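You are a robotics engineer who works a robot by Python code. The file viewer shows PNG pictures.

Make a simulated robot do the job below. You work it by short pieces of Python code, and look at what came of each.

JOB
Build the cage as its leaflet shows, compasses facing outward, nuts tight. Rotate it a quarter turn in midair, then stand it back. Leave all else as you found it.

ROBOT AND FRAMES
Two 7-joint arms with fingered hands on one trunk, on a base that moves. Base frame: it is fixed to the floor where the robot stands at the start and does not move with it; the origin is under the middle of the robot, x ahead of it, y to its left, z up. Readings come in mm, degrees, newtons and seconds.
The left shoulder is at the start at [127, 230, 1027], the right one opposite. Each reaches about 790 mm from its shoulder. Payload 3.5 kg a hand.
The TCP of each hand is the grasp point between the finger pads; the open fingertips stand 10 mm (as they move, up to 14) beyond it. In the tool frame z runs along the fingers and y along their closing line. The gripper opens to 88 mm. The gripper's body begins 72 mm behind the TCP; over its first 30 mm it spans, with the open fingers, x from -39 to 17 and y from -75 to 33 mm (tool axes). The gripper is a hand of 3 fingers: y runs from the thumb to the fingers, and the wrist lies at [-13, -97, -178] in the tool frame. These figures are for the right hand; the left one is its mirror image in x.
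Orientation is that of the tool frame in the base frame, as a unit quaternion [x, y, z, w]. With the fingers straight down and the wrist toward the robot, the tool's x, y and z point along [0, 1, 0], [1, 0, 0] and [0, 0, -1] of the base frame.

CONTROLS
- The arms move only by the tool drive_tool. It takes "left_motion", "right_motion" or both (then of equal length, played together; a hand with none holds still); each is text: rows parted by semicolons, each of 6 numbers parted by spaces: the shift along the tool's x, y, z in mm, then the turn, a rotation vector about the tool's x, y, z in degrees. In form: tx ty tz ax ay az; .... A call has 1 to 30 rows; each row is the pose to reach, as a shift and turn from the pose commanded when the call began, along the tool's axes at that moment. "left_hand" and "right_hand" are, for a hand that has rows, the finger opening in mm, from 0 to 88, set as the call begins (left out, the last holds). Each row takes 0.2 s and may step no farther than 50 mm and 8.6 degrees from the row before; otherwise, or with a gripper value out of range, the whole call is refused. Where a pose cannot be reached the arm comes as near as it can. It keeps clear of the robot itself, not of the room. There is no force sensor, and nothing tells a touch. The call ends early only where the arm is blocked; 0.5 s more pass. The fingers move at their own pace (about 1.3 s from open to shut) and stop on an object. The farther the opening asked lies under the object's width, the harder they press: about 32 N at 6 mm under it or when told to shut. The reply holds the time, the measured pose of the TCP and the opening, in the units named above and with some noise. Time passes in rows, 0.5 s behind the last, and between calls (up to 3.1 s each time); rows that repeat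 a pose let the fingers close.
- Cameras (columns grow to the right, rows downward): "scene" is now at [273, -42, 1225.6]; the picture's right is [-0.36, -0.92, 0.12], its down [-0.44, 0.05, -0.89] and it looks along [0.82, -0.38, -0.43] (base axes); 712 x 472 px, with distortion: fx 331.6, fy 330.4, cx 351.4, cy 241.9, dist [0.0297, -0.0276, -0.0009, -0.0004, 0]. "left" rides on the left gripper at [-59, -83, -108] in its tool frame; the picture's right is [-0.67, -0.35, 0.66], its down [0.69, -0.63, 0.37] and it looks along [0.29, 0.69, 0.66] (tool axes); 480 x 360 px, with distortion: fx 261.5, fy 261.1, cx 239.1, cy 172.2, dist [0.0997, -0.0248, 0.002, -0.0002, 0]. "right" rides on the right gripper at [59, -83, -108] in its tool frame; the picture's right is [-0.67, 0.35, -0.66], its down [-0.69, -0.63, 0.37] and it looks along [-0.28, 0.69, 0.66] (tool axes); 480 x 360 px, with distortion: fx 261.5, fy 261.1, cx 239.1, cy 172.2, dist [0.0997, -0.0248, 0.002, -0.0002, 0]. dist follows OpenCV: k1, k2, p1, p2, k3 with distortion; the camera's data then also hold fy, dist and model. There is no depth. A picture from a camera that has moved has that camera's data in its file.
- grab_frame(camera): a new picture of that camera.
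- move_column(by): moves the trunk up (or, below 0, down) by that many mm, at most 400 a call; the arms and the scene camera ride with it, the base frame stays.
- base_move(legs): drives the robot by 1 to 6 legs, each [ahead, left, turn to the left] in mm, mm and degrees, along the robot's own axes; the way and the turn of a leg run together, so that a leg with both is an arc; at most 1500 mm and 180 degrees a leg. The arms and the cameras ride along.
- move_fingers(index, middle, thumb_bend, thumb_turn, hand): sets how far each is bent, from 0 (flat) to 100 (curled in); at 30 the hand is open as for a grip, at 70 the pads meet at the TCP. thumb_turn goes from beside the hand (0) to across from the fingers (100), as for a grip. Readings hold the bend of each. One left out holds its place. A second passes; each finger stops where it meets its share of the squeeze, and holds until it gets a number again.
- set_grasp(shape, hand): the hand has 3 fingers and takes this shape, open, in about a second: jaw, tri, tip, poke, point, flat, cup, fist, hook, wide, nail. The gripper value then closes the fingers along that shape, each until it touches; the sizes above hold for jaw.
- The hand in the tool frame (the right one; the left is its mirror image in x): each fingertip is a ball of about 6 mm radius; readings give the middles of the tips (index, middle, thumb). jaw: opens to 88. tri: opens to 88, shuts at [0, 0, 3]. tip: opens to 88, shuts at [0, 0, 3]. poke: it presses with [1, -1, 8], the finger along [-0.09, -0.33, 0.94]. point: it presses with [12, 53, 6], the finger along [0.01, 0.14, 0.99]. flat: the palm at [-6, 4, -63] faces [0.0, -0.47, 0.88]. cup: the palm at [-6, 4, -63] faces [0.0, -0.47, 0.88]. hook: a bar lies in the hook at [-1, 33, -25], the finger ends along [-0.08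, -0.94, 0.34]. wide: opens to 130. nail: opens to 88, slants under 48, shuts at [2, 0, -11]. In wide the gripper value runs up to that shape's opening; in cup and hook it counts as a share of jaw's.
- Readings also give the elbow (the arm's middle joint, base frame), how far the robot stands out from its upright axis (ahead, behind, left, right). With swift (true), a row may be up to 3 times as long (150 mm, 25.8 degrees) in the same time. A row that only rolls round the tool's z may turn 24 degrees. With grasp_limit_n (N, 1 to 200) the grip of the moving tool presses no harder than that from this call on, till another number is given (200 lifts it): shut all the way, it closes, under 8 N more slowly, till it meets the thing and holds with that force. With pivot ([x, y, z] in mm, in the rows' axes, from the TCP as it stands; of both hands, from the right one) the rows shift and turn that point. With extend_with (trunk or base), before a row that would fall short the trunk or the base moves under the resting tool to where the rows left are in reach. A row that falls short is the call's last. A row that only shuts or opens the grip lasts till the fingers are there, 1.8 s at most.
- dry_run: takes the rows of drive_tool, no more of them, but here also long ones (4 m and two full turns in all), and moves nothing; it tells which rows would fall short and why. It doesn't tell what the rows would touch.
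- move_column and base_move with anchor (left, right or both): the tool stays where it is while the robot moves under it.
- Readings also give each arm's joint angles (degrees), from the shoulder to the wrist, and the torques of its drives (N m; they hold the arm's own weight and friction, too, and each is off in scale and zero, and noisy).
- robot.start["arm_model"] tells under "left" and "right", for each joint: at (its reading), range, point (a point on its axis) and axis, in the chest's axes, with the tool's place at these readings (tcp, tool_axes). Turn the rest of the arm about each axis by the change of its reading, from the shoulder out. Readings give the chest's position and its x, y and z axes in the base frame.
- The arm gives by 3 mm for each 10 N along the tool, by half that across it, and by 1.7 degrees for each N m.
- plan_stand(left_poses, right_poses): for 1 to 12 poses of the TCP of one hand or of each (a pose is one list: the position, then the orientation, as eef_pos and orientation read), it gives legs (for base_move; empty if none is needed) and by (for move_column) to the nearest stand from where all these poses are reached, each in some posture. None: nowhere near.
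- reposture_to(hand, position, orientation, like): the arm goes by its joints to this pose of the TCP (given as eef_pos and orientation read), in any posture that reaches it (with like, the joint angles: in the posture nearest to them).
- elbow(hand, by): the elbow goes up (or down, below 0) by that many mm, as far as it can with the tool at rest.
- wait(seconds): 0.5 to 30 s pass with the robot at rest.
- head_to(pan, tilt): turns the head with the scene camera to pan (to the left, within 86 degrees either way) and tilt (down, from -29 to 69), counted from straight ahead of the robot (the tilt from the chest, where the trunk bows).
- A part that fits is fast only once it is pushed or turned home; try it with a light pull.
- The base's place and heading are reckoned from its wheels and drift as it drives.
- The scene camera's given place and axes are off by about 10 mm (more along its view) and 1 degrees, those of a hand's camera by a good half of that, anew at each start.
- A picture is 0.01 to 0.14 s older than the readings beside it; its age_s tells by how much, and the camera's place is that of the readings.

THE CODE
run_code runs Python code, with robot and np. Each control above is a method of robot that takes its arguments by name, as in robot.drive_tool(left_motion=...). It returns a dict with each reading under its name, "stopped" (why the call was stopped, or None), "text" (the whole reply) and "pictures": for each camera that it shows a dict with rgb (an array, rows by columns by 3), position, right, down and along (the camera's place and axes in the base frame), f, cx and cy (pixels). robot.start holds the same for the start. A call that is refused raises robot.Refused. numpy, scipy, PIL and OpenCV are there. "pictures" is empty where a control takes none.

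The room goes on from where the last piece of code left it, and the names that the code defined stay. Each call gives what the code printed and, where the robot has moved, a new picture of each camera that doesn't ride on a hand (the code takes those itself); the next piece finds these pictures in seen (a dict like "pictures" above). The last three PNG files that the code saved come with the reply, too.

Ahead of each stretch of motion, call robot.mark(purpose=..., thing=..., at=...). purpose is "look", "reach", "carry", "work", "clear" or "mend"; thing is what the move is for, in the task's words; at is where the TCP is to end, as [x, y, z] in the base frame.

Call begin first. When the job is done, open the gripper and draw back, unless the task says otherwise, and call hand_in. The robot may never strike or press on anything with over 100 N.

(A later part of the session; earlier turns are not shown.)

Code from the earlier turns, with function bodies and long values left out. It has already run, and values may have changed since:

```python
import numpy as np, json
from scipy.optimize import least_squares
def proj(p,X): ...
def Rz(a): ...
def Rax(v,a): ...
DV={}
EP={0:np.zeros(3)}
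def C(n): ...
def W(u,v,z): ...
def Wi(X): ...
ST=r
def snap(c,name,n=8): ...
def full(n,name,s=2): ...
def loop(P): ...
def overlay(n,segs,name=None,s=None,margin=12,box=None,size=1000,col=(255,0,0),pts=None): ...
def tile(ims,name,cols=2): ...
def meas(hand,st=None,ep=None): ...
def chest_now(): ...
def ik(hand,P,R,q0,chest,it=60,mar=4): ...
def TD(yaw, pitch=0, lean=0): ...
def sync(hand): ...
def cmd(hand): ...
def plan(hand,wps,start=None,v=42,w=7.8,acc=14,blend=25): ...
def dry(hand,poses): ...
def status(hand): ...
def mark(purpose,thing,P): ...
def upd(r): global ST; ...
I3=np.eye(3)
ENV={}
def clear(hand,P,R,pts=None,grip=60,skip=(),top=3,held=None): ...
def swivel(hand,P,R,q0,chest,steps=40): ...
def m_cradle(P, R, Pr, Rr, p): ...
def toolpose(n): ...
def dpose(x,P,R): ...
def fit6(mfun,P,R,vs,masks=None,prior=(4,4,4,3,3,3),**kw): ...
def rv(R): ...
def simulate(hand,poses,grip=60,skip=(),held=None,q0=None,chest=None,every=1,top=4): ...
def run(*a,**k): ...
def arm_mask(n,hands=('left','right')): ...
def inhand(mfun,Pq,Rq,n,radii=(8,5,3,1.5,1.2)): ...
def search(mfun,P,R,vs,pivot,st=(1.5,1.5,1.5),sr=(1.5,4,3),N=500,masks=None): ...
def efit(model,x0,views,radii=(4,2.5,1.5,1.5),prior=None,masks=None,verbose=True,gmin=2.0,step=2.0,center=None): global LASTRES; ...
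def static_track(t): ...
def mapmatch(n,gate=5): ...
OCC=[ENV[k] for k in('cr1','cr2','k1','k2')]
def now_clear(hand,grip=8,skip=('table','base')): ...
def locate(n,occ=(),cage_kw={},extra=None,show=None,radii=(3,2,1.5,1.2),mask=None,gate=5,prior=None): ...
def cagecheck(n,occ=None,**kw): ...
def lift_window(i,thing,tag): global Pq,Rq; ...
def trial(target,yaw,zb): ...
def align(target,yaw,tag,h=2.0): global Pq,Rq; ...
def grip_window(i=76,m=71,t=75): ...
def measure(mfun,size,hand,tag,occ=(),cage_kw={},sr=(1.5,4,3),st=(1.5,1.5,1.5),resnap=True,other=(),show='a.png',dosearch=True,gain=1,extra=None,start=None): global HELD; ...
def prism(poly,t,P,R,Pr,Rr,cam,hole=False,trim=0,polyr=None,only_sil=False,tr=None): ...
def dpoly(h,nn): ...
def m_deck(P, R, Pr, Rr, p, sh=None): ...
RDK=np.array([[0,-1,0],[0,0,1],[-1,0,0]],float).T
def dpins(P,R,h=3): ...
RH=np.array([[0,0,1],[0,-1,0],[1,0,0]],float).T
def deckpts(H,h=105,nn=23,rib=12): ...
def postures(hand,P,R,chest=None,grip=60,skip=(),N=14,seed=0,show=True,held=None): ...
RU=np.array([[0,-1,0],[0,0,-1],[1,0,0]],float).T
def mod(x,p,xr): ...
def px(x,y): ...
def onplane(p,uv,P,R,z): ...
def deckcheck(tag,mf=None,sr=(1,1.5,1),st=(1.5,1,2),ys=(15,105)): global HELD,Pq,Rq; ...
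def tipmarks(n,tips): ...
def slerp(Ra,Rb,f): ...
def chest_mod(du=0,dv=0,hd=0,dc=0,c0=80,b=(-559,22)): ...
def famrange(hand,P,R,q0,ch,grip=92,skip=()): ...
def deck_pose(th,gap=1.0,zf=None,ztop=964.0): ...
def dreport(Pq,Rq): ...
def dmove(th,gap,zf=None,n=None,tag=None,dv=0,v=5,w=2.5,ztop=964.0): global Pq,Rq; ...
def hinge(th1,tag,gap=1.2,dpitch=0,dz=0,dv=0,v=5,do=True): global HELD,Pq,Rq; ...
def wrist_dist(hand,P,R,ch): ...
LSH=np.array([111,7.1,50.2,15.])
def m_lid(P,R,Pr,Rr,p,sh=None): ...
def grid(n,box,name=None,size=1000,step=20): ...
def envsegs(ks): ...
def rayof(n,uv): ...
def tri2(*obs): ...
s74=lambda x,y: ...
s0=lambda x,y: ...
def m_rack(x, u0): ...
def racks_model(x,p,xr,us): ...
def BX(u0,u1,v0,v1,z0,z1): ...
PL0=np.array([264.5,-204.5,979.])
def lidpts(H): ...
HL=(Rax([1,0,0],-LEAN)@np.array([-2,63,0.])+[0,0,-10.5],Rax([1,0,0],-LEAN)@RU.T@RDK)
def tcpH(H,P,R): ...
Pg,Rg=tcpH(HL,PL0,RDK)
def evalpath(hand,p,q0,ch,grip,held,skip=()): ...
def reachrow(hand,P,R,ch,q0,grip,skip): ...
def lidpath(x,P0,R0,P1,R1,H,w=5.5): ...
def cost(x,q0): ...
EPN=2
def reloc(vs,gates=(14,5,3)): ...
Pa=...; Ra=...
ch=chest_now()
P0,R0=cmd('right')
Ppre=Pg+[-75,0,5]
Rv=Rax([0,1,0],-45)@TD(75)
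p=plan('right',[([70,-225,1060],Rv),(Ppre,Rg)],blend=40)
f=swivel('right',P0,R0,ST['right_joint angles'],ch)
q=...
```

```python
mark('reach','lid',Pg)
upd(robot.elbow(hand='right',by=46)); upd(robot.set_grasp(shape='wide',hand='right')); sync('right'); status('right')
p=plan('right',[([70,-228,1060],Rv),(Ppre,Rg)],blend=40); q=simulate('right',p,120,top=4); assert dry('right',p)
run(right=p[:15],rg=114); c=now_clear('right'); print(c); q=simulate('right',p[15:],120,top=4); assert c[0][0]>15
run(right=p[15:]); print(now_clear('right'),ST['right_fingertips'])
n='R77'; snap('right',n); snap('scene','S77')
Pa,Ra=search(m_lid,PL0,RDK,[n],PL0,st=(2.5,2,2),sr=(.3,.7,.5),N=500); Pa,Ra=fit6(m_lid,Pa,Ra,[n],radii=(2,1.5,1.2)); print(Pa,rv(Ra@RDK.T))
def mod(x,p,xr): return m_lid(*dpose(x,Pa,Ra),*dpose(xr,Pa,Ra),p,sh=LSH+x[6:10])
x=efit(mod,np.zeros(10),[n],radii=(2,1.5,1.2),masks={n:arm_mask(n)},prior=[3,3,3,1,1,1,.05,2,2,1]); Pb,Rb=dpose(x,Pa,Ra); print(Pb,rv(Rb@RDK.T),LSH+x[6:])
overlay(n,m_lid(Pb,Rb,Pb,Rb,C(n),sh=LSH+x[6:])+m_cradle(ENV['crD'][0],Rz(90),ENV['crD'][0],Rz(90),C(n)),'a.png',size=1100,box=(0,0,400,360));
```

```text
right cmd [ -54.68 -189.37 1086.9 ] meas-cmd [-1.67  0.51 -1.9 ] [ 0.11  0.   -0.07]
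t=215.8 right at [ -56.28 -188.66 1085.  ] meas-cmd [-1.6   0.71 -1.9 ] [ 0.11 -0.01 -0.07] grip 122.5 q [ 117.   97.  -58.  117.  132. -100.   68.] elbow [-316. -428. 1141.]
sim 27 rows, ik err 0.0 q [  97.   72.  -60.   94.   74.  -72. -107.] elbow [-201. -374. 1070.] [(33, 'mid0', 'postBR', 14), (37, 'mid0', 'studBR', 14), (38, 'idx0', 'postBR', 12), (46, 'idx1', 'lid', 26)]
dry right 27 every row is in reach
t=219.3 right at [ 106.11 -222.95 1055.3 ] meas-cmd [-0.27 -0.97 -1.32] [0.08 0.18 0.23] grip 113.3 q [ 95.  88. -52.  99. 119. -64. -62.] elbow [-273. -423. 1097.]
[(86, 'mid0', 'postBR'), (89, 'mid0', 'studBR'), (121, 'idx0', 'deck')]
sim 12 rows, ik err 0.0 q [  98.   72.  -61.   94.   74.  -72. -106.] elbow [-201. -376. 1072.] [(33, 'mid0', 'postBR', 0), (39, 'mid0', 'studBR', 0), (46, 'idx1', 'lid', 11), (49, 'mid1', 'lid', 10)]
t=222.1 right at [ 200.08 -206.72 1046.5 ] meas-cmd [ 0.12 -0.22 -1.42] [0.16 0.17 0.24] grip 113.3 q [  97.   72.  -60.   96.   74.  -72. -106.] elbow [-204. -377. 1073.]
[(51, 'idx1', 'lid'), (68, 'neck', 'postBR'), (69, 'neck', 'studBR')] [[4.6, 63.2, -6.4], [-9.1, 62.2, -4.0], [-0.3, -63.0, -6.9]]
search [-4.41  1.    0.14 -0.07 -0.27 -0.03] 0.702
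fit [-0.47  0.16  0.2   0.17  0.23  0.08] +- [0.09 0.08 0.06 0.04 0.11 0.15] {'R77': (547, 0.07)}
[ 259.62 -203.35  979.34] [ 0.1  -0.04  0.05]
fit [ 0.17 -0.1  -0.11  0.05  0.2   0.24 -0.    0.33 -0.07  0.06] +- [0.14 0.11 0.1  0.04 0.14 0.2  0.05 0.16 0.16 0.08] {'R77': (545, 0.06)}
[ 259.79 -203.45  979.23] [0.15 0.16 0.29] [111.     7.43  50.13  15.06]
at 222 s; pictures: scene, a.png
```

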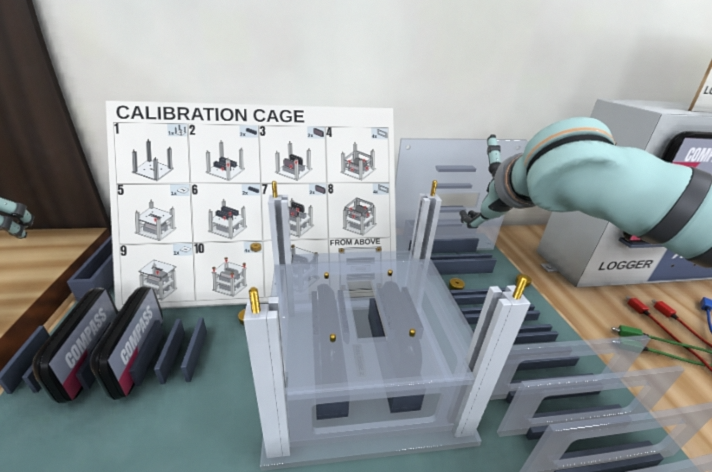

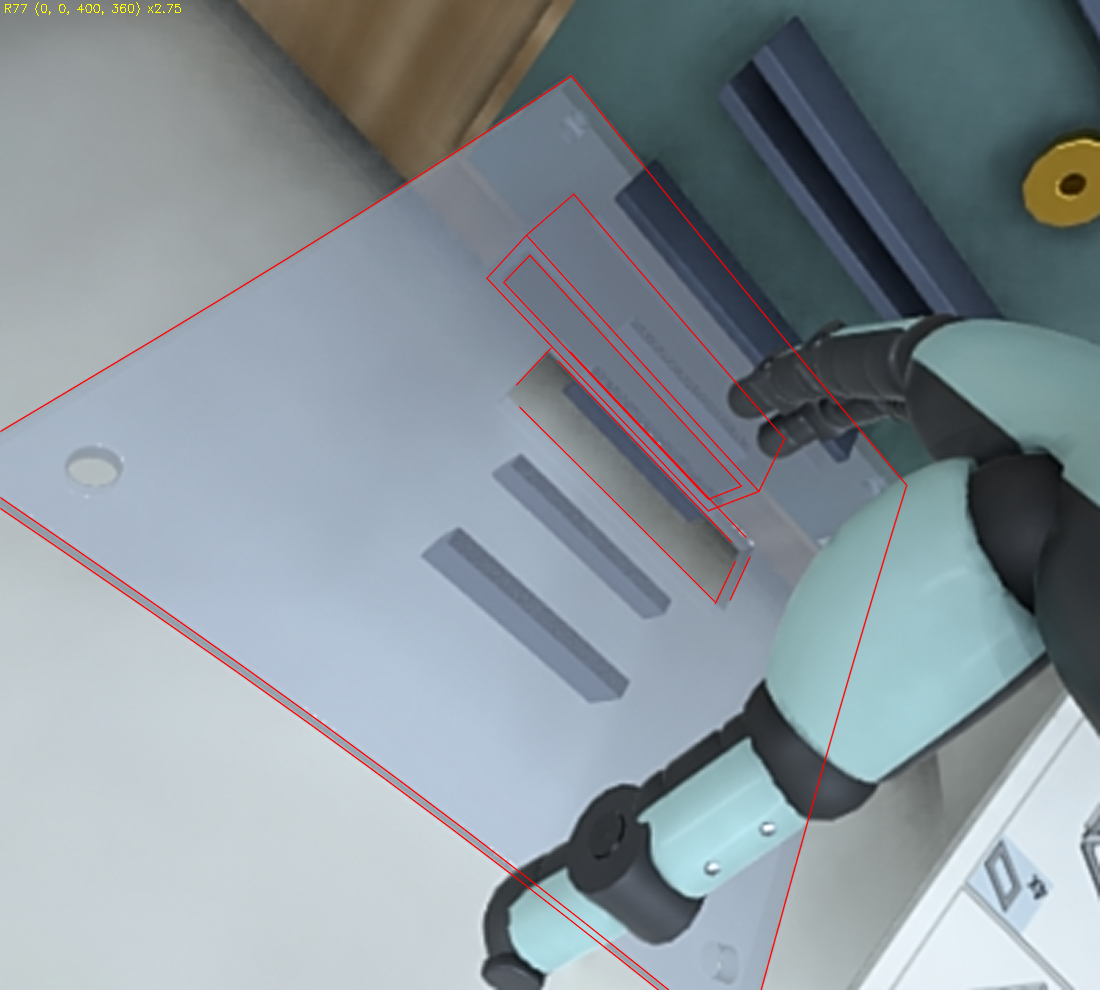

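```python
PL0,RL0=Pa.copy(),RDK; LSH=np.array([111,7.2,50.1,15.]); ENV['lid']=(PL0,I3,np.array([8,222,222.]))
HIN=(HL[0]+[0,0,-4.5],HL[1]); Pg,Rg=tcpH(HIN,PL0,RDK); off=meas('right')[0]-cmd('right')[0]; Pg=Pg-off*.5; print(Pg)
p=plan('right',[(Pg+[-40,0,0],Rg,14),(Pg,Rg,9)],blend=10); simulate('right',p,113,skip=('lid',)); run(right=p); print(ST['right_fingertips'])
HELD=HIN; deckcheck('78',mf=m_lid,ys=(15,111),sr=(.5,.7,.5),st=(1.5,1.5,1.5))
```

```text
[ 274.5  -205.23 1044.36]
sim 8 rows, ik err 0.0 q [ 100.   59.  -61.   70.   73.  -64. -121.] elbow [-160. -322. 1064.] [(52, 'upper', 'win1', 7), (58, 'upper', 'win2', 7), (60, 'wrist', 'studBR', 7), (64, 'idx0', 'crD', 7)]
t=224.3 right at [ 273.6  -205.79 1042.8 ] meas-cmd [-0.9  -0.55 -1.56] [0.22 0.11 0.06] grip 113.3 q [ 100.   60.  -60.   72.   74.  -65. -120.] elbow [-163. -328. 1064.]
[[4.6, 63.2, -6.4], [-9.1, 62.2, -4.0], [-0.3, -63.0, -6.9]]
search [ 1.7   1.17  1.56 -0.43 -0.02 -0.4 ] 0.664
search [ 1.38  1.59  2.73 -0.34 -1.73 -0.5 ] 0.676
in hand [ -2.57  61.42 -17.86] tilt [-4.71 -0.04 -0.23] turned [ 0.29 -0.05 -0.23] (460, 0.08) edges [array([ -2.6,  46.5, -16.6]), array([ -3. , -49.2,  -8.7])]
at 224 s; pictures: scene, b.png
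```

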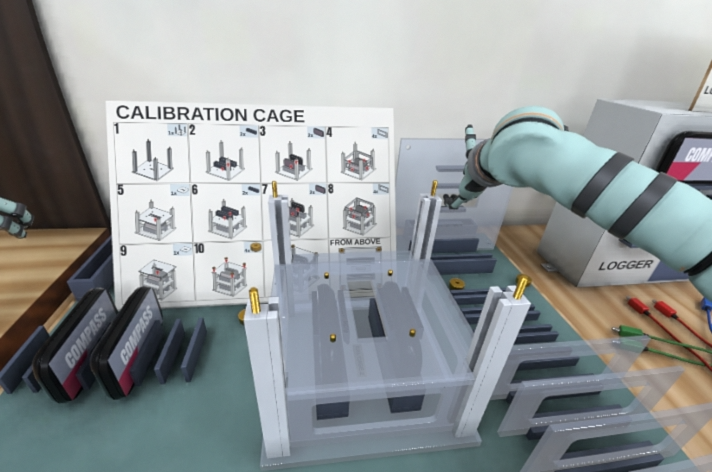

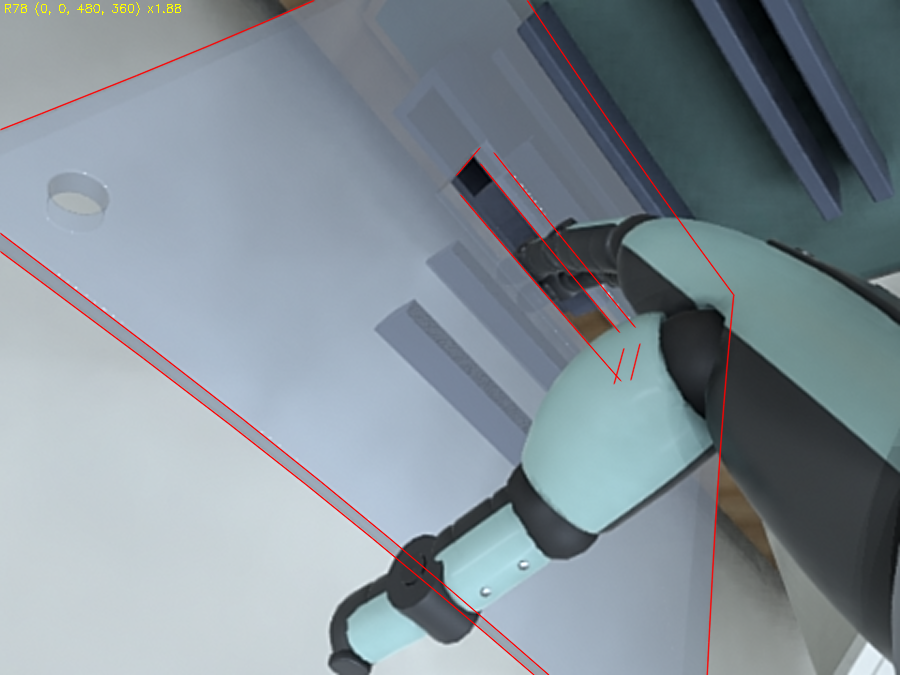

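```python
P0,R0=cmd('right'); P1=P0+R0@[-0.5,-1.2,1.5]
run(right=[(P1,R0)]*5,rg=84); print(ST['right_fingertips'],ST['right_bend'])
deckcheck('79',mf=m_lid,ys=(15,111),sr=(.7,1.5,.7),st=(2.5,1.5,1.5))
```

```text
t=225.7 right at [ 274.12 -205.65 1043.3 ] meas-cmd [-1.77 -0.91 -2.38] [ 0.42 -0.48  0.08] grip 88.4 q [ 100.   60.  -60.   72.   73.  -64. -120.] elbow [-161. -330. 1061.]
[[4.9, 52.5, 1.4], [-9.4, 46.0, 2.6], [-1.1, -54.3, -0.5]] [28.0, 34.0, 13.0, 98.0]
search [ 6.92  1.    2.15 -1.18  2.02  0.8 ] 0.636
search [ 5.91  1.38  2.82 -1.21  1.58 -0.64] 0.608
in hand [ -2.64  59.76 -11.99] tilt [-6.99  0.05 -1.69] turned [-2.28  0.03 -1.45] (452, 0.27) edges [array([ -3.1,  44.9, -10.2]), array([ -5.9, -50.4,   1.5])]
at 226 s; pictures: scene, b.png
```

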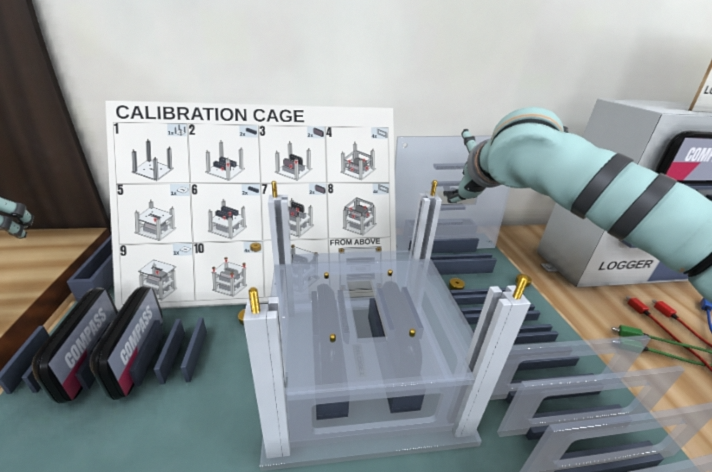

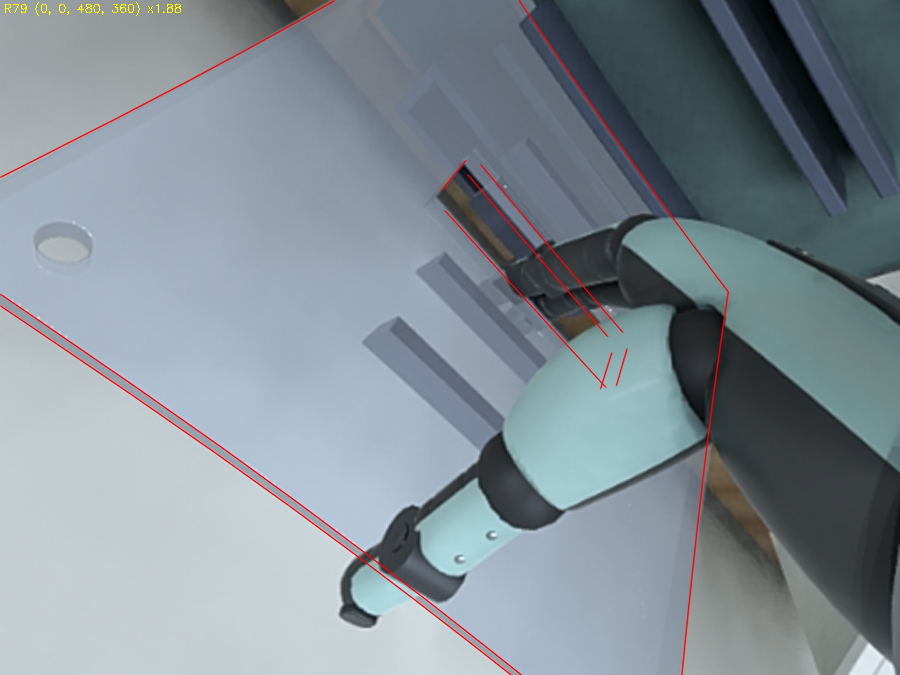

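```python
def lholes(P,R,Pr,Rr,p,r=5.2,N=10):
    d=Rr.T@(Wi(p['position'])-Pr); z=np.sign(d[2])*3.6; a=np.arange(N)/N*2*np.pi
    return [e for sx in(-1,1) for sy in(-1,1) for e in loop([W(*(P+R@np.array([sx*97.5+r*np.cos(t),sy*97.5+r*np.sin(t),z]))) for t in a])]
snap('scene','S79'); n='R79'; Pt,Rt=toolpose(n); res=[]
for t in(-7,-8,-9):
    c=(Pt+Rt@np.array([-2.6,61,-11]),Rt@Rax([1,0,0],t)@RU.T@RDK); c=search(m_lid,*c,[n,'S79'],Pt,st=(1.5,1.5,1.5),sr=(.5,1,.5),N=500); a_,b_,H=inhand(m_lid,*c,n,radii=(2,1.5,1.2)); k,r=LASTRES[n]; res.append((k/r,a_,b_,H)); print(k,r,H[0],rv(H[1]@(RU.T@RDK).T))
_,Pq,Rq,HELD=max(res,key=lambda t:t[0]); print([np.round(HELD[0]+HELD[1]@[0,y,0],1) for y in(15,111)],Pq,rv(Rq@RDK.T))
a=overlay(n,m_lid(Pq,Rq,Pq,Rq,C(n))+lholes(Pq,Rq,Pq,Rq,C(n)),size=900,box=(0,0,400,360)); b=overlay(n,[],size=800,box=(230,100,340,210),pts=tipmarks(n,ST['right_fingertips'][:2])); b=np.clip(b*1.5,0,255).astype(np.uint8)
tile([a,b,overlay('S79',[],size=700,box=(420,120,510,220))],'a.png',2)
```

```text
search [-0.02  0.85  0.95 -1.19  0.73  0.46] 0.605
429 0.22 [ -2.67  59.9  -11.72] [-7.1   0.01 -1.67]
search [-1.01  0.44  1.01 -1.15 -0.12  0.85] 0.594
437 0.09 [ -0.9   60.43 -11.32] [-8.24 -1.76 -1.21]
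search [ 1.2   0.23  0.53 -1.17 -0.44 -0.2 ] 0.578
431 0.07 [ -1.73  60.71 -10.13] [-7.8   0.41 -1.78]
[array([-2.2, 45.9, -8.1]), array([ -5.1, -49.2,   4.9])] [ 269.64 -204.37  981.91] [-1.22  2.41 -0.46]
at 226 s; pictures: a.png
```

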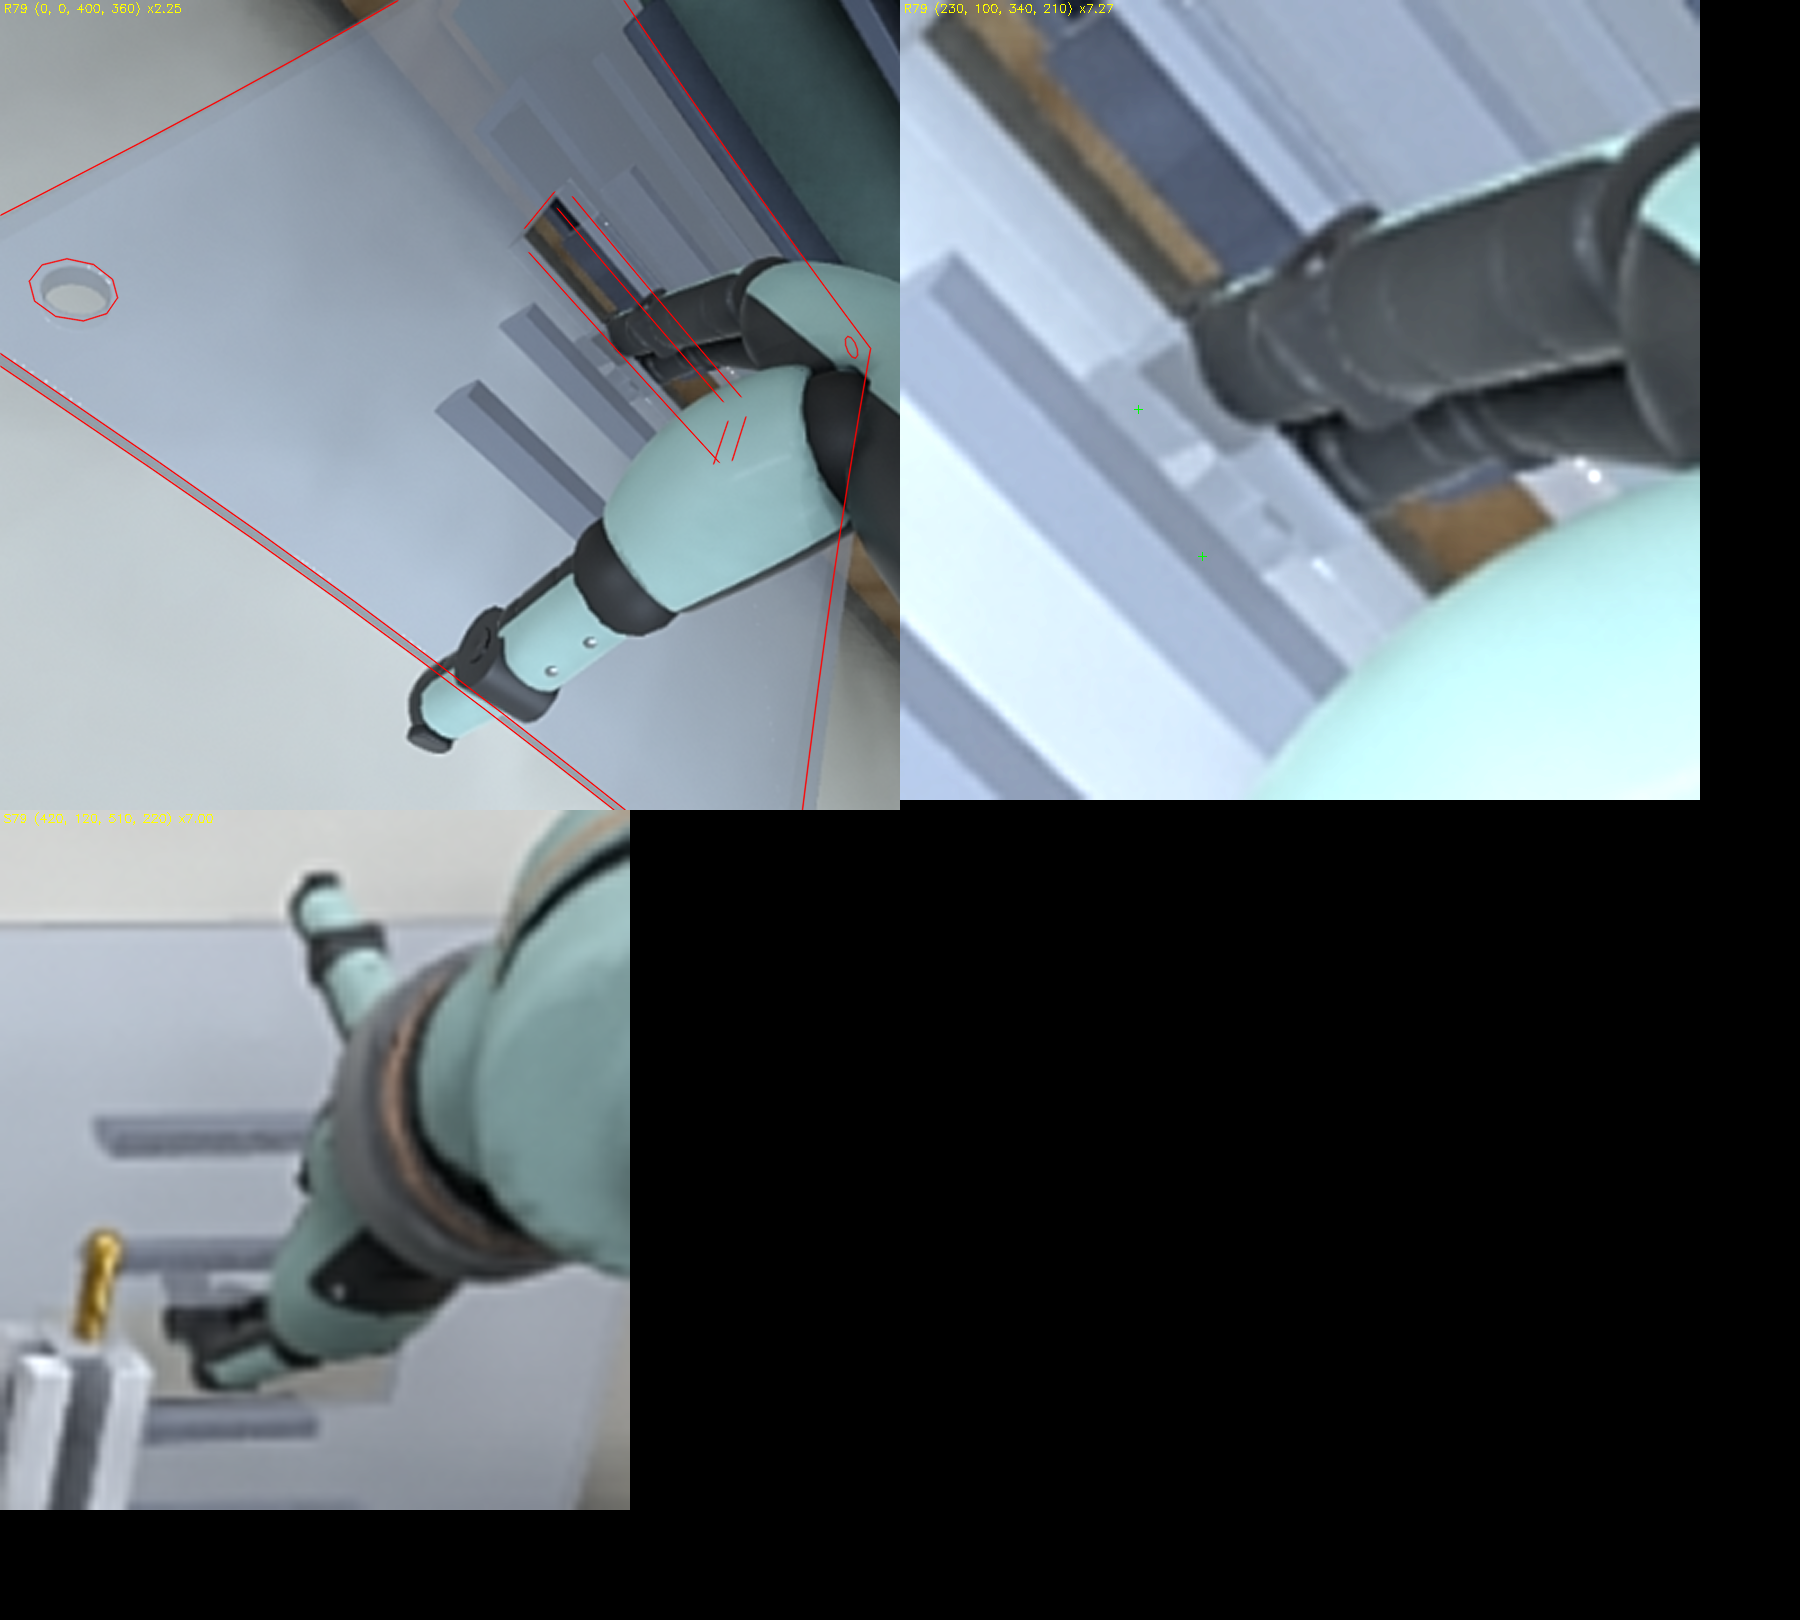

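```python
P0,R0=cmd('right'); mark('mend','lid',P0+[-5,-35,0])
p=plan('right',[(P0+[-2,-2,6],R0,5),(P0+[-4,-33,6],R0,9),(P0+[-5,-35,1],R0,4)],blend=6,acc=4); run(right=p); print(ST['right_fingertips'],ST['right_bend'])
deckcheck('80',mf=m_lid,ys=(15,111),sr=(1.5,2.5,1.5),st=(2.5,2.5,2)); print(Pq,rv(Rq@RDK.T))
```

```text
t=227.6 right at [ 270.88 -239.71 1044.8 ] meas-cmd [-0.01  0.03 -1.88] [ 0.05 -0.8   0.17] grip 86.8 q [  98.   64.  -59.   73.   74.  -62. -124.] elbow [-176. -345. 1064.]
[[4.9, 51.5, 0.2], [-9.4, 46.0, 2.6], [-1.8, -53.9, -0.2]] [29.0, 34.0, 30.0, 98.0]
search [ 1.26  2.64  0.55 -1.12 -0.18 -2.63] 0.698
search [-0.29  1.32  1.15 -0.11 -0.6   0.55] 0.698
in hand [-4.06 60.18 -9.05] tilt [-7.78  3.43 -2.89] turned [ 0.07  2.94 -1.31] (462, 0.07) edges [array([-4.8, 45.3, -7. ]), array([ -9.2, -49.7,   6.1])]
[ 266.78 -235.36  983.06] [-2.48  2.11 -3.5 ]
at 228 s; pictures: scene, b.png
```

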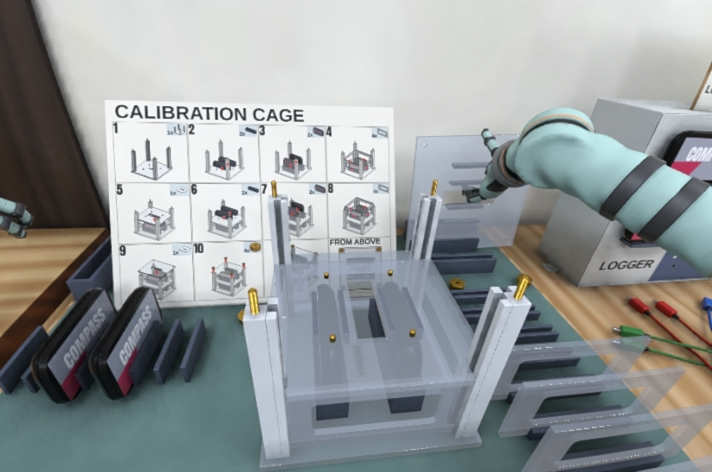

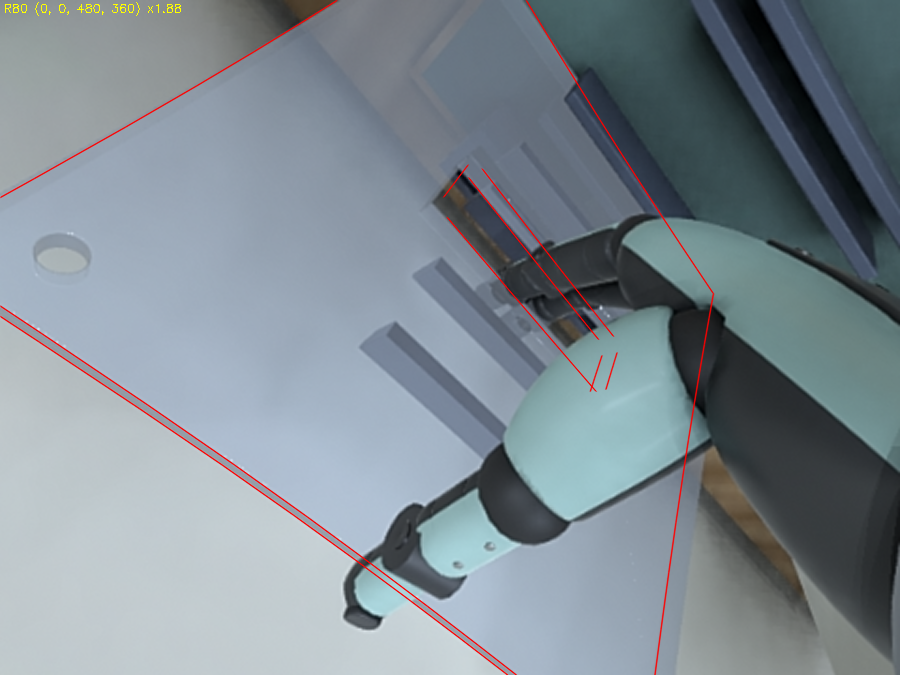

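```python
RB=np.array([[0,0,-1],[0,1,0],[1,0,0]],float).T; print(np.linalg.det(RB))
PL0=np.array([260,-235.5,979.3]); ENV['lid']=(PL0,I3,np.array([8,222,222.]))
H2=(np.array([-1,-80.5,2.5]),RB.T@RDK); Pg,Rg=tcpH(H2,PL0,RDK); print(Pg)
P0,R0=cmd('right'); Ppre=Pg+[-45,0,0]
p=plan('right',[(P0+[-45,0,0],R0,20),(Ppre,Rg)],blend=20); q=simulate('right',p[4:],100,top=6); print(dry('right',p))
q=simulate('right',plan('right',[(Pg,Rg)],start=p[-1]),74,top=6,q0=q,skip=('lid',))
f=swivel('right',Pg,Rg,q,chest_now()); print([(np.round(x[0]).astype(int).tolist(),round(x[1][3][2])) for x in f[::6]])
```

```text
1.0
[ 257.5 -155.   978.3]
sim 12 rows, ik err 0.0 q [  66.   63.  -37.   88.  100.  -12. -108.] elbow [-218. -383.  950.] [(-23, 'fore', 'win4', 11), (-15, 'fore', 'win3', 11), (-2, 'elb', 'win2', 11), (3, 'mid0', 'leaflet', 11), (9, 'elb', 'win1', 11), (10, 'cam', 'racks', 11)]
dry right 16 every row is in reach
True
sim 3 rows, ik err 0.0 q [  69.   51.  -29.   73.  111.  -23. -125.] elbow [-187. -340.  928.] [(-36, 'fore', 'win4', 1), (-33, 'elb', 'win3', 2), (-30, 'upper', 'win1', 2), (-28, 'elb', 'win2', 2), (-17, 'fore', 'win3', 0), (2, 'elb', 'win1', 0)]
[([67, 19, 21, 73, 80, -64, -119], 854), ([64, 29, 5, 73, 88, -51, -117], 863), ([65, 40, -9, 73, 96, -38, -118], 887), ([68, 49, -24, 73, 107, -27, -122], 918), ([73, 57, -40, 74, 126, -16, -135], 954), ([77, 60, -50, 74, 149, -12, -154], 977), ([114, -3, 115, 74, 31, -103, -156], 1029)]
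at 228 s; pictures: scene
```

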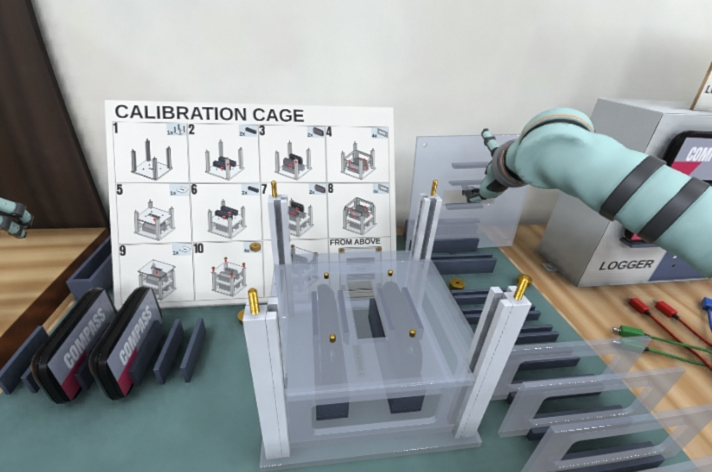

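```python
print('left span'); postures('right',Pg,Rg,grip=74,skip=('lid',),N=25)
H3=(np.array([-1,-80.5,2.5]),RH.T@RDK); Pg3,Rg3=tcpH(H3,PL0,RDK); print('right span',Pg3); postures('right',Pg3,Rg3,grip=74,skip=('lid',),N=25);
```

```text
left span
 family 53
    [  67.   18.   22.   73. -136.   65.   26.] elbow [-169. -210.  854.] [(-67, 'upper', 'table'), (-50, 'elb', 'win3')]
    [  64.   30.    5.   73. -119.   51.   36.] elbow [-178. -263.  864.] [(-57, 'upper', 'table'), (-51, 'elb', 'win2')]
    [ 67.  47. -21.  73. -91.  29.  44.] elbow [-186. -327.  910.] [(-43, 'elb', 'win3'), (-39, 'upper', 'win1')]
    [ 76.  59. -47.  74. -44.  13.  25.] elbow [-187. -357.  971.] [(-15, 'fore', 'win4'), (-14, 'elb', 'win3')]
    [ 83.  63. -61.  74.   5.  10. -14.] elbow [-185. -362. 1002.] [(3, 'fore', 'win4'), (5, 'elb', 'win3')]
    [ 93.  66. -79.  74.  50.  15. -53.] elbow [-182. -360. 1038.] [(11, 'cam', 'racks'), (23, 'cam', 'rackD')]
    [ 116.   63. -119.   74.   81.   35.  -73.] elbow [-171. -329. 1108.] [(11, 'cam', 'racks'), (23, 'cam', 'rackD')]
    [ 127.   55. -143.   74.   90.   50.  -75.] elbow [-161. -290. 1143.] [(11, 'cam', 'racks'), (23, 'cam', 'rackD')]
 family 40
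    [  68.   16.   24.   73.   79.  -67. -120.] elbow [-168. -203.  854.] [(-67, 'upper', 'table'), (-50, 'elb', 'win3')]
    [  73.    7.   40.   74.   71.  -78. -123.] elbow [-159. -155.  864.] [(-57, 'upper', 'table'), (-52, 'upper', 'win1')]
    [  81.   -0.   57.   74.   64.  -88. -128.] elbow [-150. -113.  889.] [(-48, 'elb', 'win3'), (-45, 'elb', 'win4')]
    [  68.   50.  -26.   73.  109.  -25. -123.] elbow [-186. -336.  922.] [(-36, 'elb', 'win3'), (-36, 'fore', 'win4')]
    [  97.   -6.   86.   74.   50.  -99. -139.] elbow [-138.  -69.  951.] [(-57, 'elb', 'postFR'), (-46, 'elb', 'wR')]
    [  78.   60.  -50.   74.  151.  -12. -156.] elbow [-187. -359.  978.] [(-11, 'fore', 'win4'), (-10, 'elb', 'win3')]
    [ 116.   -2.  119.   74.   29. -103. -158.] elbow [-129.  -60. 1038.] [(-51, 'elb', 'postFR'), (-20, 'elb', 'studFR')]
    [ 123.    4.  134.   74.   16. -101. -168.] elbow [-128.  -74. 1079.] [(-47, 'elb', 'studFR'), (-41, 'elb', 'postFR')]
 family 20
    [  85.   64.  -65.   74. -158.  -11.  161.] elbow [-185. -362. 1009.] [(7, 'fore', 'win4'), (9, 'elb', 'win3')]
    [  88.   65.  -71.   74. -140.  -12.  147.] elbow [-184. -362. 1021.] [(11, 'cam', 'racks'), (14, 'fore', 'win4')]
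    [  93.   66.  -79.   74. -122.  -15.  135.] elbow [-182. -360. 1038.] [(11, 'cam', 'racks'), (23, 'cam', 'rackD')]
    [ 100.   66.  -91.   74. -105.  -21.  127.] elbow [-180. -354. 1060.] [(11, 'cam', 'racks'), (23, 'cam', 'rackD')]
    [ 109.   65. -107.   74.  -91.  -28.  124.] elbow [-175. -343. 1087.] [(11, 'cam', 'racks'), (23, 'cam', 'rackD')]
    [ 118.   62. -123.   74.  -79.  -37.  126.] elbow [-170. -324. 1113.] [(11, 'cam', 'racks'), (23, 'cam', 'rackD')]
    [ 125.   57. -138.   74.  -67.  -47.  130.] elbow [-163. -299. 1137.] [(11, 'cam', 'racks'), (23, 'cam', 'rackD')]
    [ 127.   55. -143.   74.  -63.  -50.  132.] elbow [-161. -288. 1144.] [(11, 'cam', 'racks'), (23, 'cam', 'rackD')]
right span [ 257.5 -316.   980.3]
 family 39
    [ 65.  14.  20.  74. 118.  50. -64.] elbow [-176. -191.  840.] [(-71, 'upper', 'table'), (-41, 'elb', 'win3')]
    [ 70.   4.  36.  74. 115.  40. -73.] elbow [-170. -142.  849.] [(-72, 'upper', 'table'), (-46, 'elb', 'win3')]
    [ 64.  36. -12.  74. 128.  69. -47.] elbow [-183. -288.  873.] [(-53, 'upper', 'win1'), (-48, 'elb', 'win2')]
    [ 88.  -9.  72.  75. 123.  17. -99.] elbow [-155.  -65.  908.] [(-58, 'elb', 'postFR'), (-48, 'elb', 'wR')]
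    [  95.  -10.   84.   75.  139.   11. -122.] elbow [-150.  -50.  936.] [(-50, 'elb', 'wR'), (-49, 'elb', 'postFR')]
    [  99.  -11.   91.   75.  159.    9. -145.] elbow [-147.  -44.  953.] [(-50, 'elb', 'wF'), (-46, 'elb', 'wR')]
    [ 94.  62. -82.  75. 157.  83. -10.] elbow [-171. -345. 1030.] [(9, 'fore', 'win4'), (12, 'elb', 'win3')]
    [101.  62. -94.  75. 161.  83.  -4.] elbow [-167. -338. 1054.] [(23, 'fore', 'win4'), (30, 'elb', 'win3')]
 family 18
    [  71.   51.  -38.   74.    4.  -79. -168.] elbow [-181. -334.  932.] [(-45, 'elb', 'win3'), (-38, 'fore', 'win4')]
    [  78.   57.  -54.   75.   13.  -82. -157.] elbow [-178. -346.  971.] [(-31, 'elb', 'win3'), (-28, 'fore', 'win4')]
    [  88.   61.  -72.   75.   20.  -83. -147.] elbow [-174. -348. 1009.] [(-3, 'elb', 'win3'), (-3, 'fore', 'win4')]
    [  98.   63.  -90.   75.   27.  -83. -138.] elbow [-168. -341. 1046.] [(19, 'fore', 'win4'), (24, 'elb', 'win3')]
    [ 109.   61. -109.   75.   34.  -82. -129.] elbow [-162. -326. 1080.] [(34, 'idx0', 'logger'), (37, 'fore', 'win4')]
    [ 119.   57. -127.   75.   40.  -79. -121.] elbow [-155. -301. 1112.] [(34, 'idx0', 'logger'), (39, 'wrist', 'racks')]
    [ 124.   53. -139.   74.   45.  -76. -115.] elbow [-150. -278. 1130.] [(34, 'idx0', 'logger'), (39, 'wrist', 'racks')]
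 family 47
    [ 65.  15.  19.  74. -35. -51. 143.] elbow [-177. -195.  840.] [(-71, 'upper', 'table'), (-41, 'elb', 'win3')]
    [ 71.   3.  37.  74. -45. -39. 127.] elbow [-170. -138.  850.] [(-71, 'upper', 'table'), (-47, 'elb', 'win3')]
    [ 79.  -5.  56.  75. -51. -26. 109.] elbow [-162.  -92.  878.] [(-43, 'upper', 'table'), (-40, 'elb', 'base')]
    [ 94. -10.  83.  75. -38. -12.  68.] elbow [-151.  -51.  933.] [(-51, 'elb', 'wR'), (-50, 'elb', 'postFR')]
    [101. -10.  95.  75.  -5.  -8.  25.] elbow [-146.  -42.  961.] [(-51, 'elb', 'wF'), (-44, 'elb', 'wR')]
    [106. -10. 104.  75.  30. -10. -17.] elbow [-143.  -38.  986.] [(-44, 'elb', 'deck'), (-38, 'elb', 'postFR')]
    [117.  -5. 124.  75.  59. -19. -56.] elbow [-136.  -43. 1036.] [(-39, 'elb', 'postFR'), (-6, 'elb', 'studFR')]
    [126.   4. 144.  74.  65. -32. -73.] elbow [-132.  -66. 1088.] [(-39, 'elb', 'postFR'), (-39, 'elb', 'studFR')]
at 228 s; pictures: none, as the robot has not moved
```

```python
def trace(hand,p,q0,ch=None,k=3,grip=60,held=None,skip=()):
    q=np.array(q0,float); ch=chest_now() if ch is None else ch
    for i,(P,R) in enumerate(p):
        q,e1,e2,pts=ik(hand,P,R,q,ch,it=10,mar=2)
        if i%k==0 or i==len(p)-1: print(i,np.round(q),'err %.0f'%(e1+3*e2),'elb',np.round(pts[3]),clear(hand,P,R,pts,grip,skip,top=2,held=held))
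    return q
HP=lidpts(H3)
for yaw,cv in((-90,-240),):
    Rk=TD(yaw); Pk=np.array([76,cv,903.7])-Rk@H3[0]; print(Pk); postures('right',Pk,Rk,grip=61,N=20,skip=('lid',))
p=plan('right',[(Pg3+[0,0,36],Rg3),(Pg3+[-90,-5,40],slerp(Rg3,Rk,.5)),(Pk+[0,0,20],Rk),(Pk,Rk)],start=(Pg3,Rg3))
trace('right',p,[109,61,-109,75,34,-82,-129],held=HP,skip=('lid','rackL','table'));
```

```text
[  77.  -320.5  906.2]
 family 13
    [ 108.   -9.   86.   81.   48.   94. -168.] elbow [-140.  -38. 1006.] [(-40, 'elb', 'postFR'), (-7, 'elb', 'deck')]
    [ 115.   -8.   97.   81.   44.   86. -162.] elbow [-142.  -30. 1033.] [(-35, 'elb', 'postFR'), (-17, 'elb', 'studFR')]
    [ 121.   -7.  107.   81.   38.   79. -157.] elbow [-145.  -28. 1062.] [(-32, 'elb', 'postFR'), (-19, 'elb', 'studFR')]
    [ 127.   -5.  116.   81.   32.   72. -151.] elbow [-148.  -30. 1090.] [(-20, 'elb', 'studFR'), (-14, 'elb', 'postFR')]
    [ 132.   -2.  126.   80.   25.   67. -144.] elbow [-151.  -36. 1117.] [(-10, 'elb', 'studFR'), (6, 'elb', 'postFR')]
    [ 136.    2.  134.   80.   16.   62. -136.] elbow [-154.  -47. 1142.] [(5, 'elb', 'studFR'), (11, 'thumb1', 'racks')]
    [ 140.    6.  142.   80.    6.   59. -129.] elbow [-158.  -60. 1164.] [(11, 'thumb1', 'racks'), (21, 'elb', 'studFR')]
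    [ 140.    6.  142.   80.    6.   59. -129.] elbow [-158.  -60. 1164.] [(11, 'thumb1', 'racks'), (21, 'elb', 'studFR')]
 family 32
    [  78.   12.   29.   80.   16. -162.  119.] elbow [-143. -167.  893.] [(-54, 'upper', 'win2'), (-51, 'upper', 'win1')]
    [  82.    6.   39.   80.  -11. -143.   99.] elbow [-140. -134.  903.] [(-54, 'upper', 'win1'), (-50, 'upper', 'win2')]
    [  89.   -2.   54.   80.  -37. -125.   83.] elbow [-138.  -92.  928.] [(-44, 'elb', 'postFR'), (-33, 'elb', 'win4')]
    [ 100.   -7.   73.   81.  -61. -106.   73.] elbow [-138.  -54.  971.] [(-48, 'elb', 'postFR'), (-38, 'elb', 'deck')]
    [114.  -9.  95.  81. -85. -87.  68.] elbow [-142.  -31. 1029.] [(-35, 'elb', 'postFR'), (-15, 'elb', 'studFR')]
    [ 127.   -5.  118.   81. -109.  -71.   70.] elbow [-148.  -30. 1094.] [(-19, 'elb', 'studFR'), (-12, 'elb', 'postFR')]
    [ 138.    4.  138.   80. -137.  -60.   80.] elbow [-156.  -53. 1153.] [(11, 'thumb1', 'racks'), (13, 'elb', 'studFR')]
    [ 140.    6.  142.   80. -142.  -59.   83.] elbow [-158.  -60. 1163.] [(11, 'thumb1', 'racks'), (21, 'elb', 'studFR')]
 family 13
    [ 107.   70.  -85.   81. -159.  135. -111.] elbow [-190. -358. 1095.] [(11, 'thumb1', 'racks'), (27, 'thumb1', 'table')]
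    [ 113.   70.  -94.   81. -150.  129. -105.] elbow [-191. -353. 1112.] [(11, 'thumb1', 'racks'), (27, 'thumb1', 'table')]
    [ 119.   69. -103.   81. -142.  122. -100.] elbow [-192. -346. 1129.] [(11, 'thumb1', 'racks'), (27, 'thumb1', 'table')]
    [ 125.   68. -113.   81. -133.  116.  -96.] elbow [-192. -337. 1146.] [(11, 'thumb1', 'racks'), (27, 'thumb1', 'table')]
    [ 130.   66. -122.   80. -125.  109.  -93.] elbow [-192. -326. 1163.] [(11, 'thumb1', 'racks'), (27, 'thumb1', 'table')]
    [ 135.   63. -132.   80. -116.  102.  -90.] elbow [-192. -311. 1180.] [(11, 'thumb1', 'racks'), (27, 'thumb1', 'table')]
    [ 140.   59. -141.   80. -107.   95.  -87.] elbow [-191. -293. 1195.] [(11, 'thumb1', 'racks'), (27, 'thumb1', 'table')]
    [ 140.   59. -141.   80. -107.   95.  -87.] elbow [-191. -293. 1195.] [(11, 'thumb1', 'racks'), (27, 'thumb1', 'table')]
 family 10
    [ 111.   70.  -90.   81.  122. -131.  168.] elbow [-190. -355. 1106.] [(11, 'thumb1', 'racks'), (27, 'thumb1', 'table')]
    [ 114.   70.  -96.   81.  122. -127.  166.] elbow [-191. -351. 1116.] [(11, 'thumb1', 'racks'), (27, 'thumb1', 'table')]
    [ 118.   69. -102.   81.  123. -123.  164.] elbow [-191. -347. 1126.] [(11, 'thumb1', 'racks'), (27, 'thumb1', 'table')]
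    [ 121.   69. -107.   81.  123. -119.  162.] elbow [-192. -342. 1137.] [(11, 'thumb1', 'racks'), (27, 'thumb1', 'table')]
    [ 125.   68. -113.   81.  124. -115.  161.] elbow [-192. -337. 1147.] [(11, 'thumb1', 'racks'), (27, 'thumb1', 'table')]
    [ 128.   67. -119.   81.  124. -111.  159.] elbow [-192. -330. 1157.] [(11, 'thumb1', 'racks'), (27, 'thumb1', 'table')]
    [ 131.   65. -124.   80.  125. -107.  157.] elbow [-192. -323. 1167.] [(11, 'thumb1', 'racks'), (27, 'thumb1', 'table')]
    [ 134.   64. -130.   80.  127. -103.  155.] elbow [-192. -314. 1177.] [(11, 'thumb1', 'racks'), (27, 'thumb1', 'table')]
    [ 137.   62. -135.   80.  128.  -99.  152.] elbow [-192. -305. 1186.] [(11, 'thumb1', 'racks'), (27, 'thumb1', 'table')]
    [ 139.   60. -141.   80.  130.  -95.  150.] elbow [-191. -294. 1195.] [(11, 'thumb1', 'racks'), (27, 'thumb1', 'table')]
    [ 139.   60. -141.   80.  130.  -95.  150.] elbow [-191. -294. 1195.] [(11, 'thumb1', 'racks'), (27, 'thumb1', 'table')]
0 [ 110.   62. -109.   76.   35.  -81. -131.] err 0 elb [-164. -327. 1087.] [(28, 'held', 'crD'), (41, 'idx0', 'logger')]
3 [ 119.   69. -109.   85.   51.  -81. -151.] err 0 elb [-192. -348. 1128.] [(13, 'held', 'rackD'), (39, 'idx0', 'logger')]
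6 [ 149.   64. -145.   90.   81.  -69. -168.] err 9 elb [-223. -307. 1224.] [(28, 'held', 'postBR'), (37, 'idx0', 'logger')]
9 [  79.   56.  -22.   85.   98. -162. -170.] err 43 elb [-174. -344.  983.] [(-15, 'upper', 'win1'), (-1, 'upper', 'win2')]
12 [  92.   66.  -52.   83.  124. -162. -170.] err 10 elb [-186. -363. 1045.] [(26, 'held', 'postBR'), (29, 'held', 'racks')]
15 [  92.   67.  -60.   82.  130. -162. -170.] err 11 elb [-185. -362. 1044.] [(0, 'held', 'racks'), (5, 'held', 'rackD')]
at 228 s; pictures: none, as the robot has not moved
```

```python
HP=lidpts(H2); ch=chest_now()
fam=[f for f in postures('right',Pg,Rg,N=25,show=False) if max(x[0][5] for x in f)>40][0]
Rk=TD(90); Pk=np.array([76,-243,903.7])-Rk@H2[0]; print(Pk)
for x in[y for y in fam if y[1][3][2]>1060 and y[0][5]>0][::4]:
    print('start',np.round(x[0]),np.round(x[1][3]))
    p=plan('right',[(Pg+[0,-3,40],Rg,14,12),(Pg+[-70,-5,50],slerp(Rg,Rk,.25)),(Pk+[25,0,60],slerp(Rg,Rk,.75)),(Pk+[0,0,20],Rk),(Pk,Rk,8)],start=(Pg,Rg),w=5.5,v=30,acc=6)
    trace('right',p,x[0],held=HP,skip=('lid','rackL','table'),k=3)
```

```text
[  75.  -162.5  906.2]
start [101.  66. -92.  74.  64.  21. -64.] [-180. -354. 1061.]
0 [102.  67. -93.  75.  64.  21. -62.] err 0 elb [-181. -354. 1066.] [(19, 'cam', 'racks'), (25, 'held', 'crD')]
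3 [109.  69. -98.  77.  61.  18. -53.] err 0 elb [-188. -356. 1095.] [(28, 'mid0', 'leaflet'), (38, 'held', 'crD')]
6 [ 131.   73. -123.   86.   53.   15.  -25.] err 0 elb [-217. -354. 1165.] [(22, 'held', 'rackD'), (33, 'idx0', 'leaflet')]
9 [ 147.   71. -141.   89.   22.   21.   20.] err 0 elb [-236. -337. 1210.] [(24, 'idx0', 'postBR'), (28, 'held', 'postBR')]
12 [ 149.   69. -144.   87.   -3.   34.   48.] err 0 elb [-237. -330. 1218.] [(10, 'idx0', 'postBR'), (27, 'idx0', 'deck')]
15 [ 148.   67. -144.   83.  -14.   50.   59.] err 0 elb [-228. -320. 1219.] [(6, 'idx0', 'postBR'), (12, 'idx0', 'deck')]
18 [ 143.   61. -145.   75.  -17.   67.   61.] err 0 elb [-204. -301. 1207.] [(6, 'mid0', 'deck'), (7, 'mid0', 'postBR')]
21 [ 139.   58. -145.   69.  -19.   78.   61.] err 0 elb [-186. -288. 1192.] [(7, 'mid0', 'postBR'), (13, 'mid0', 'deck')]
24 [ 137.   57. -145.   70.  -18.   76.   60.] err 0 elb [-180. -288. 1183.] [(0, 'held', 'racks'), (5, 'held', 'rackD')]
start [ 113.   64. -114.   74.   78.   32.  -72.] [-173. -336. 1099.]
0 [ 114.   65. -114.   74.   78.   31.  -71.] err 0 elb [-175. -336. 1103.] [(19, 'cam', 'racks'), (25, 'held', 'crD')]
3 [ 120.   67. -117.   76.   75.   27.  -62.] err 0 elb [-185. -339. 1127.] [(28, 'mid0', 'leaflet'), (38, 'held', 'crD')]
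6 [ 137.   70. -132.   86.   64.   20.  -34.] err 0 elb [-216. -341. 1181.] [(22, 'held', 'rackD'), (33, 'idx0', 'leaflet')]
9 [ 149.   69. -145.   89.   29.   23.   13.] err 0 elb [-235. -330. 1217.] [(24, 'idx0', 'postBR'), (28, 'held', 'postBR')]
12 [ 149.   69. -144.   87.   -3.   34.   48.] err 0 elb [-237. -330. 1218.] [(10, 'idx0', 'postBR'), (27, 'idx0', 'deck')]
15 [ 148.   67. -144.   83.  -14.   50.   59.] err 0 elb [-228. -320. 1219.] [(6, 'idx0', 'postBR'), (12, 'idx0', 'deck')]
18 [ 143.   61. -145.   75.  -17.   67.   61.] err 0 elb [-204. -301. 1207.] [(6, 'mid0', 'deck'), (7, 'mid0', 'postBR')]
21 [ 139.   58. -145.   69.  -19.   78.   61.] err 0 elb [-186. -288. 1192.] [(7, 'mid0', 'postBR'), (13, 'mid0', 'deck')]
24 [ 137.   57. -145.   70.  -18.   76.   60.] err 0 elb [-180. -288. 1183.] [(0, 'held', 'racks'), (5, 'held', 'rackD')]
start [ 125.   58. -137.   74.   88.   46.  -75.] [-164. -301. 1135.]
0 [ 126.   58. -137.   74.   87.   45.  -73.] err 0 elb [-166. -302. 1140.] [(19, 'cam', 'racks'), (25, 'held', 'crD')]
3 [ 132.   60. -140.   76.   85.   41.  -66.] err 0 elb [-179. -305. 1164.] [(28, 'mid0', 'leaflet'), (38, 'held', 'crD')]
6 [ 143.   65. -145.   86.   74.   28.  -41.] err 0 elb [-214. -319. 1203.] [(22, 'held', 'rackD'), (33, 'idx0', 'leaflet')]
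9 [ 149.   69. -145.   89.   30.   23.   13.] err 0 elb [-235. -330. 1217.] [(24, 'idx0', 'postBR'), (28, 'held', 'postBR')]
12 [ 149.   69. -144.   87.   -3.   34.   48.] err 0 elb [-237. -329. 1219.] [(10, 'idx0', 'postBR'), (27, 'idx0', 'deck')]
15 [ 148.   66. -145.   83.  -13.   50.   59.] err 0 elb [-228. -320. 1219.] [(6, 'idx0', 'postBR'), (12, 'idx0', 'deck')]
18 [ 143.   61. -145.   75.  -17.   67.   61.] err 0 elb [-204. -301. 1207.] [(6, 'mid0', 'deck'), (7, 'mid0', 'postBR')]
21 [ 139.   58. -145.   69.  -19.   78.   61.] err 0 elb [-186. -288. 1192.] [(7, 'mid0', 'postBR'), (13, 'mid0', 'deck')]
24 [ 137.   57. -145.   70.  -18.   76.   60.] err 0 elb [-180. -289. 1183.] [(0, 'held', 'racks'), (5, 'held', 'rackD')]
at 228 s; pictures: none, as the robot has not moved
```

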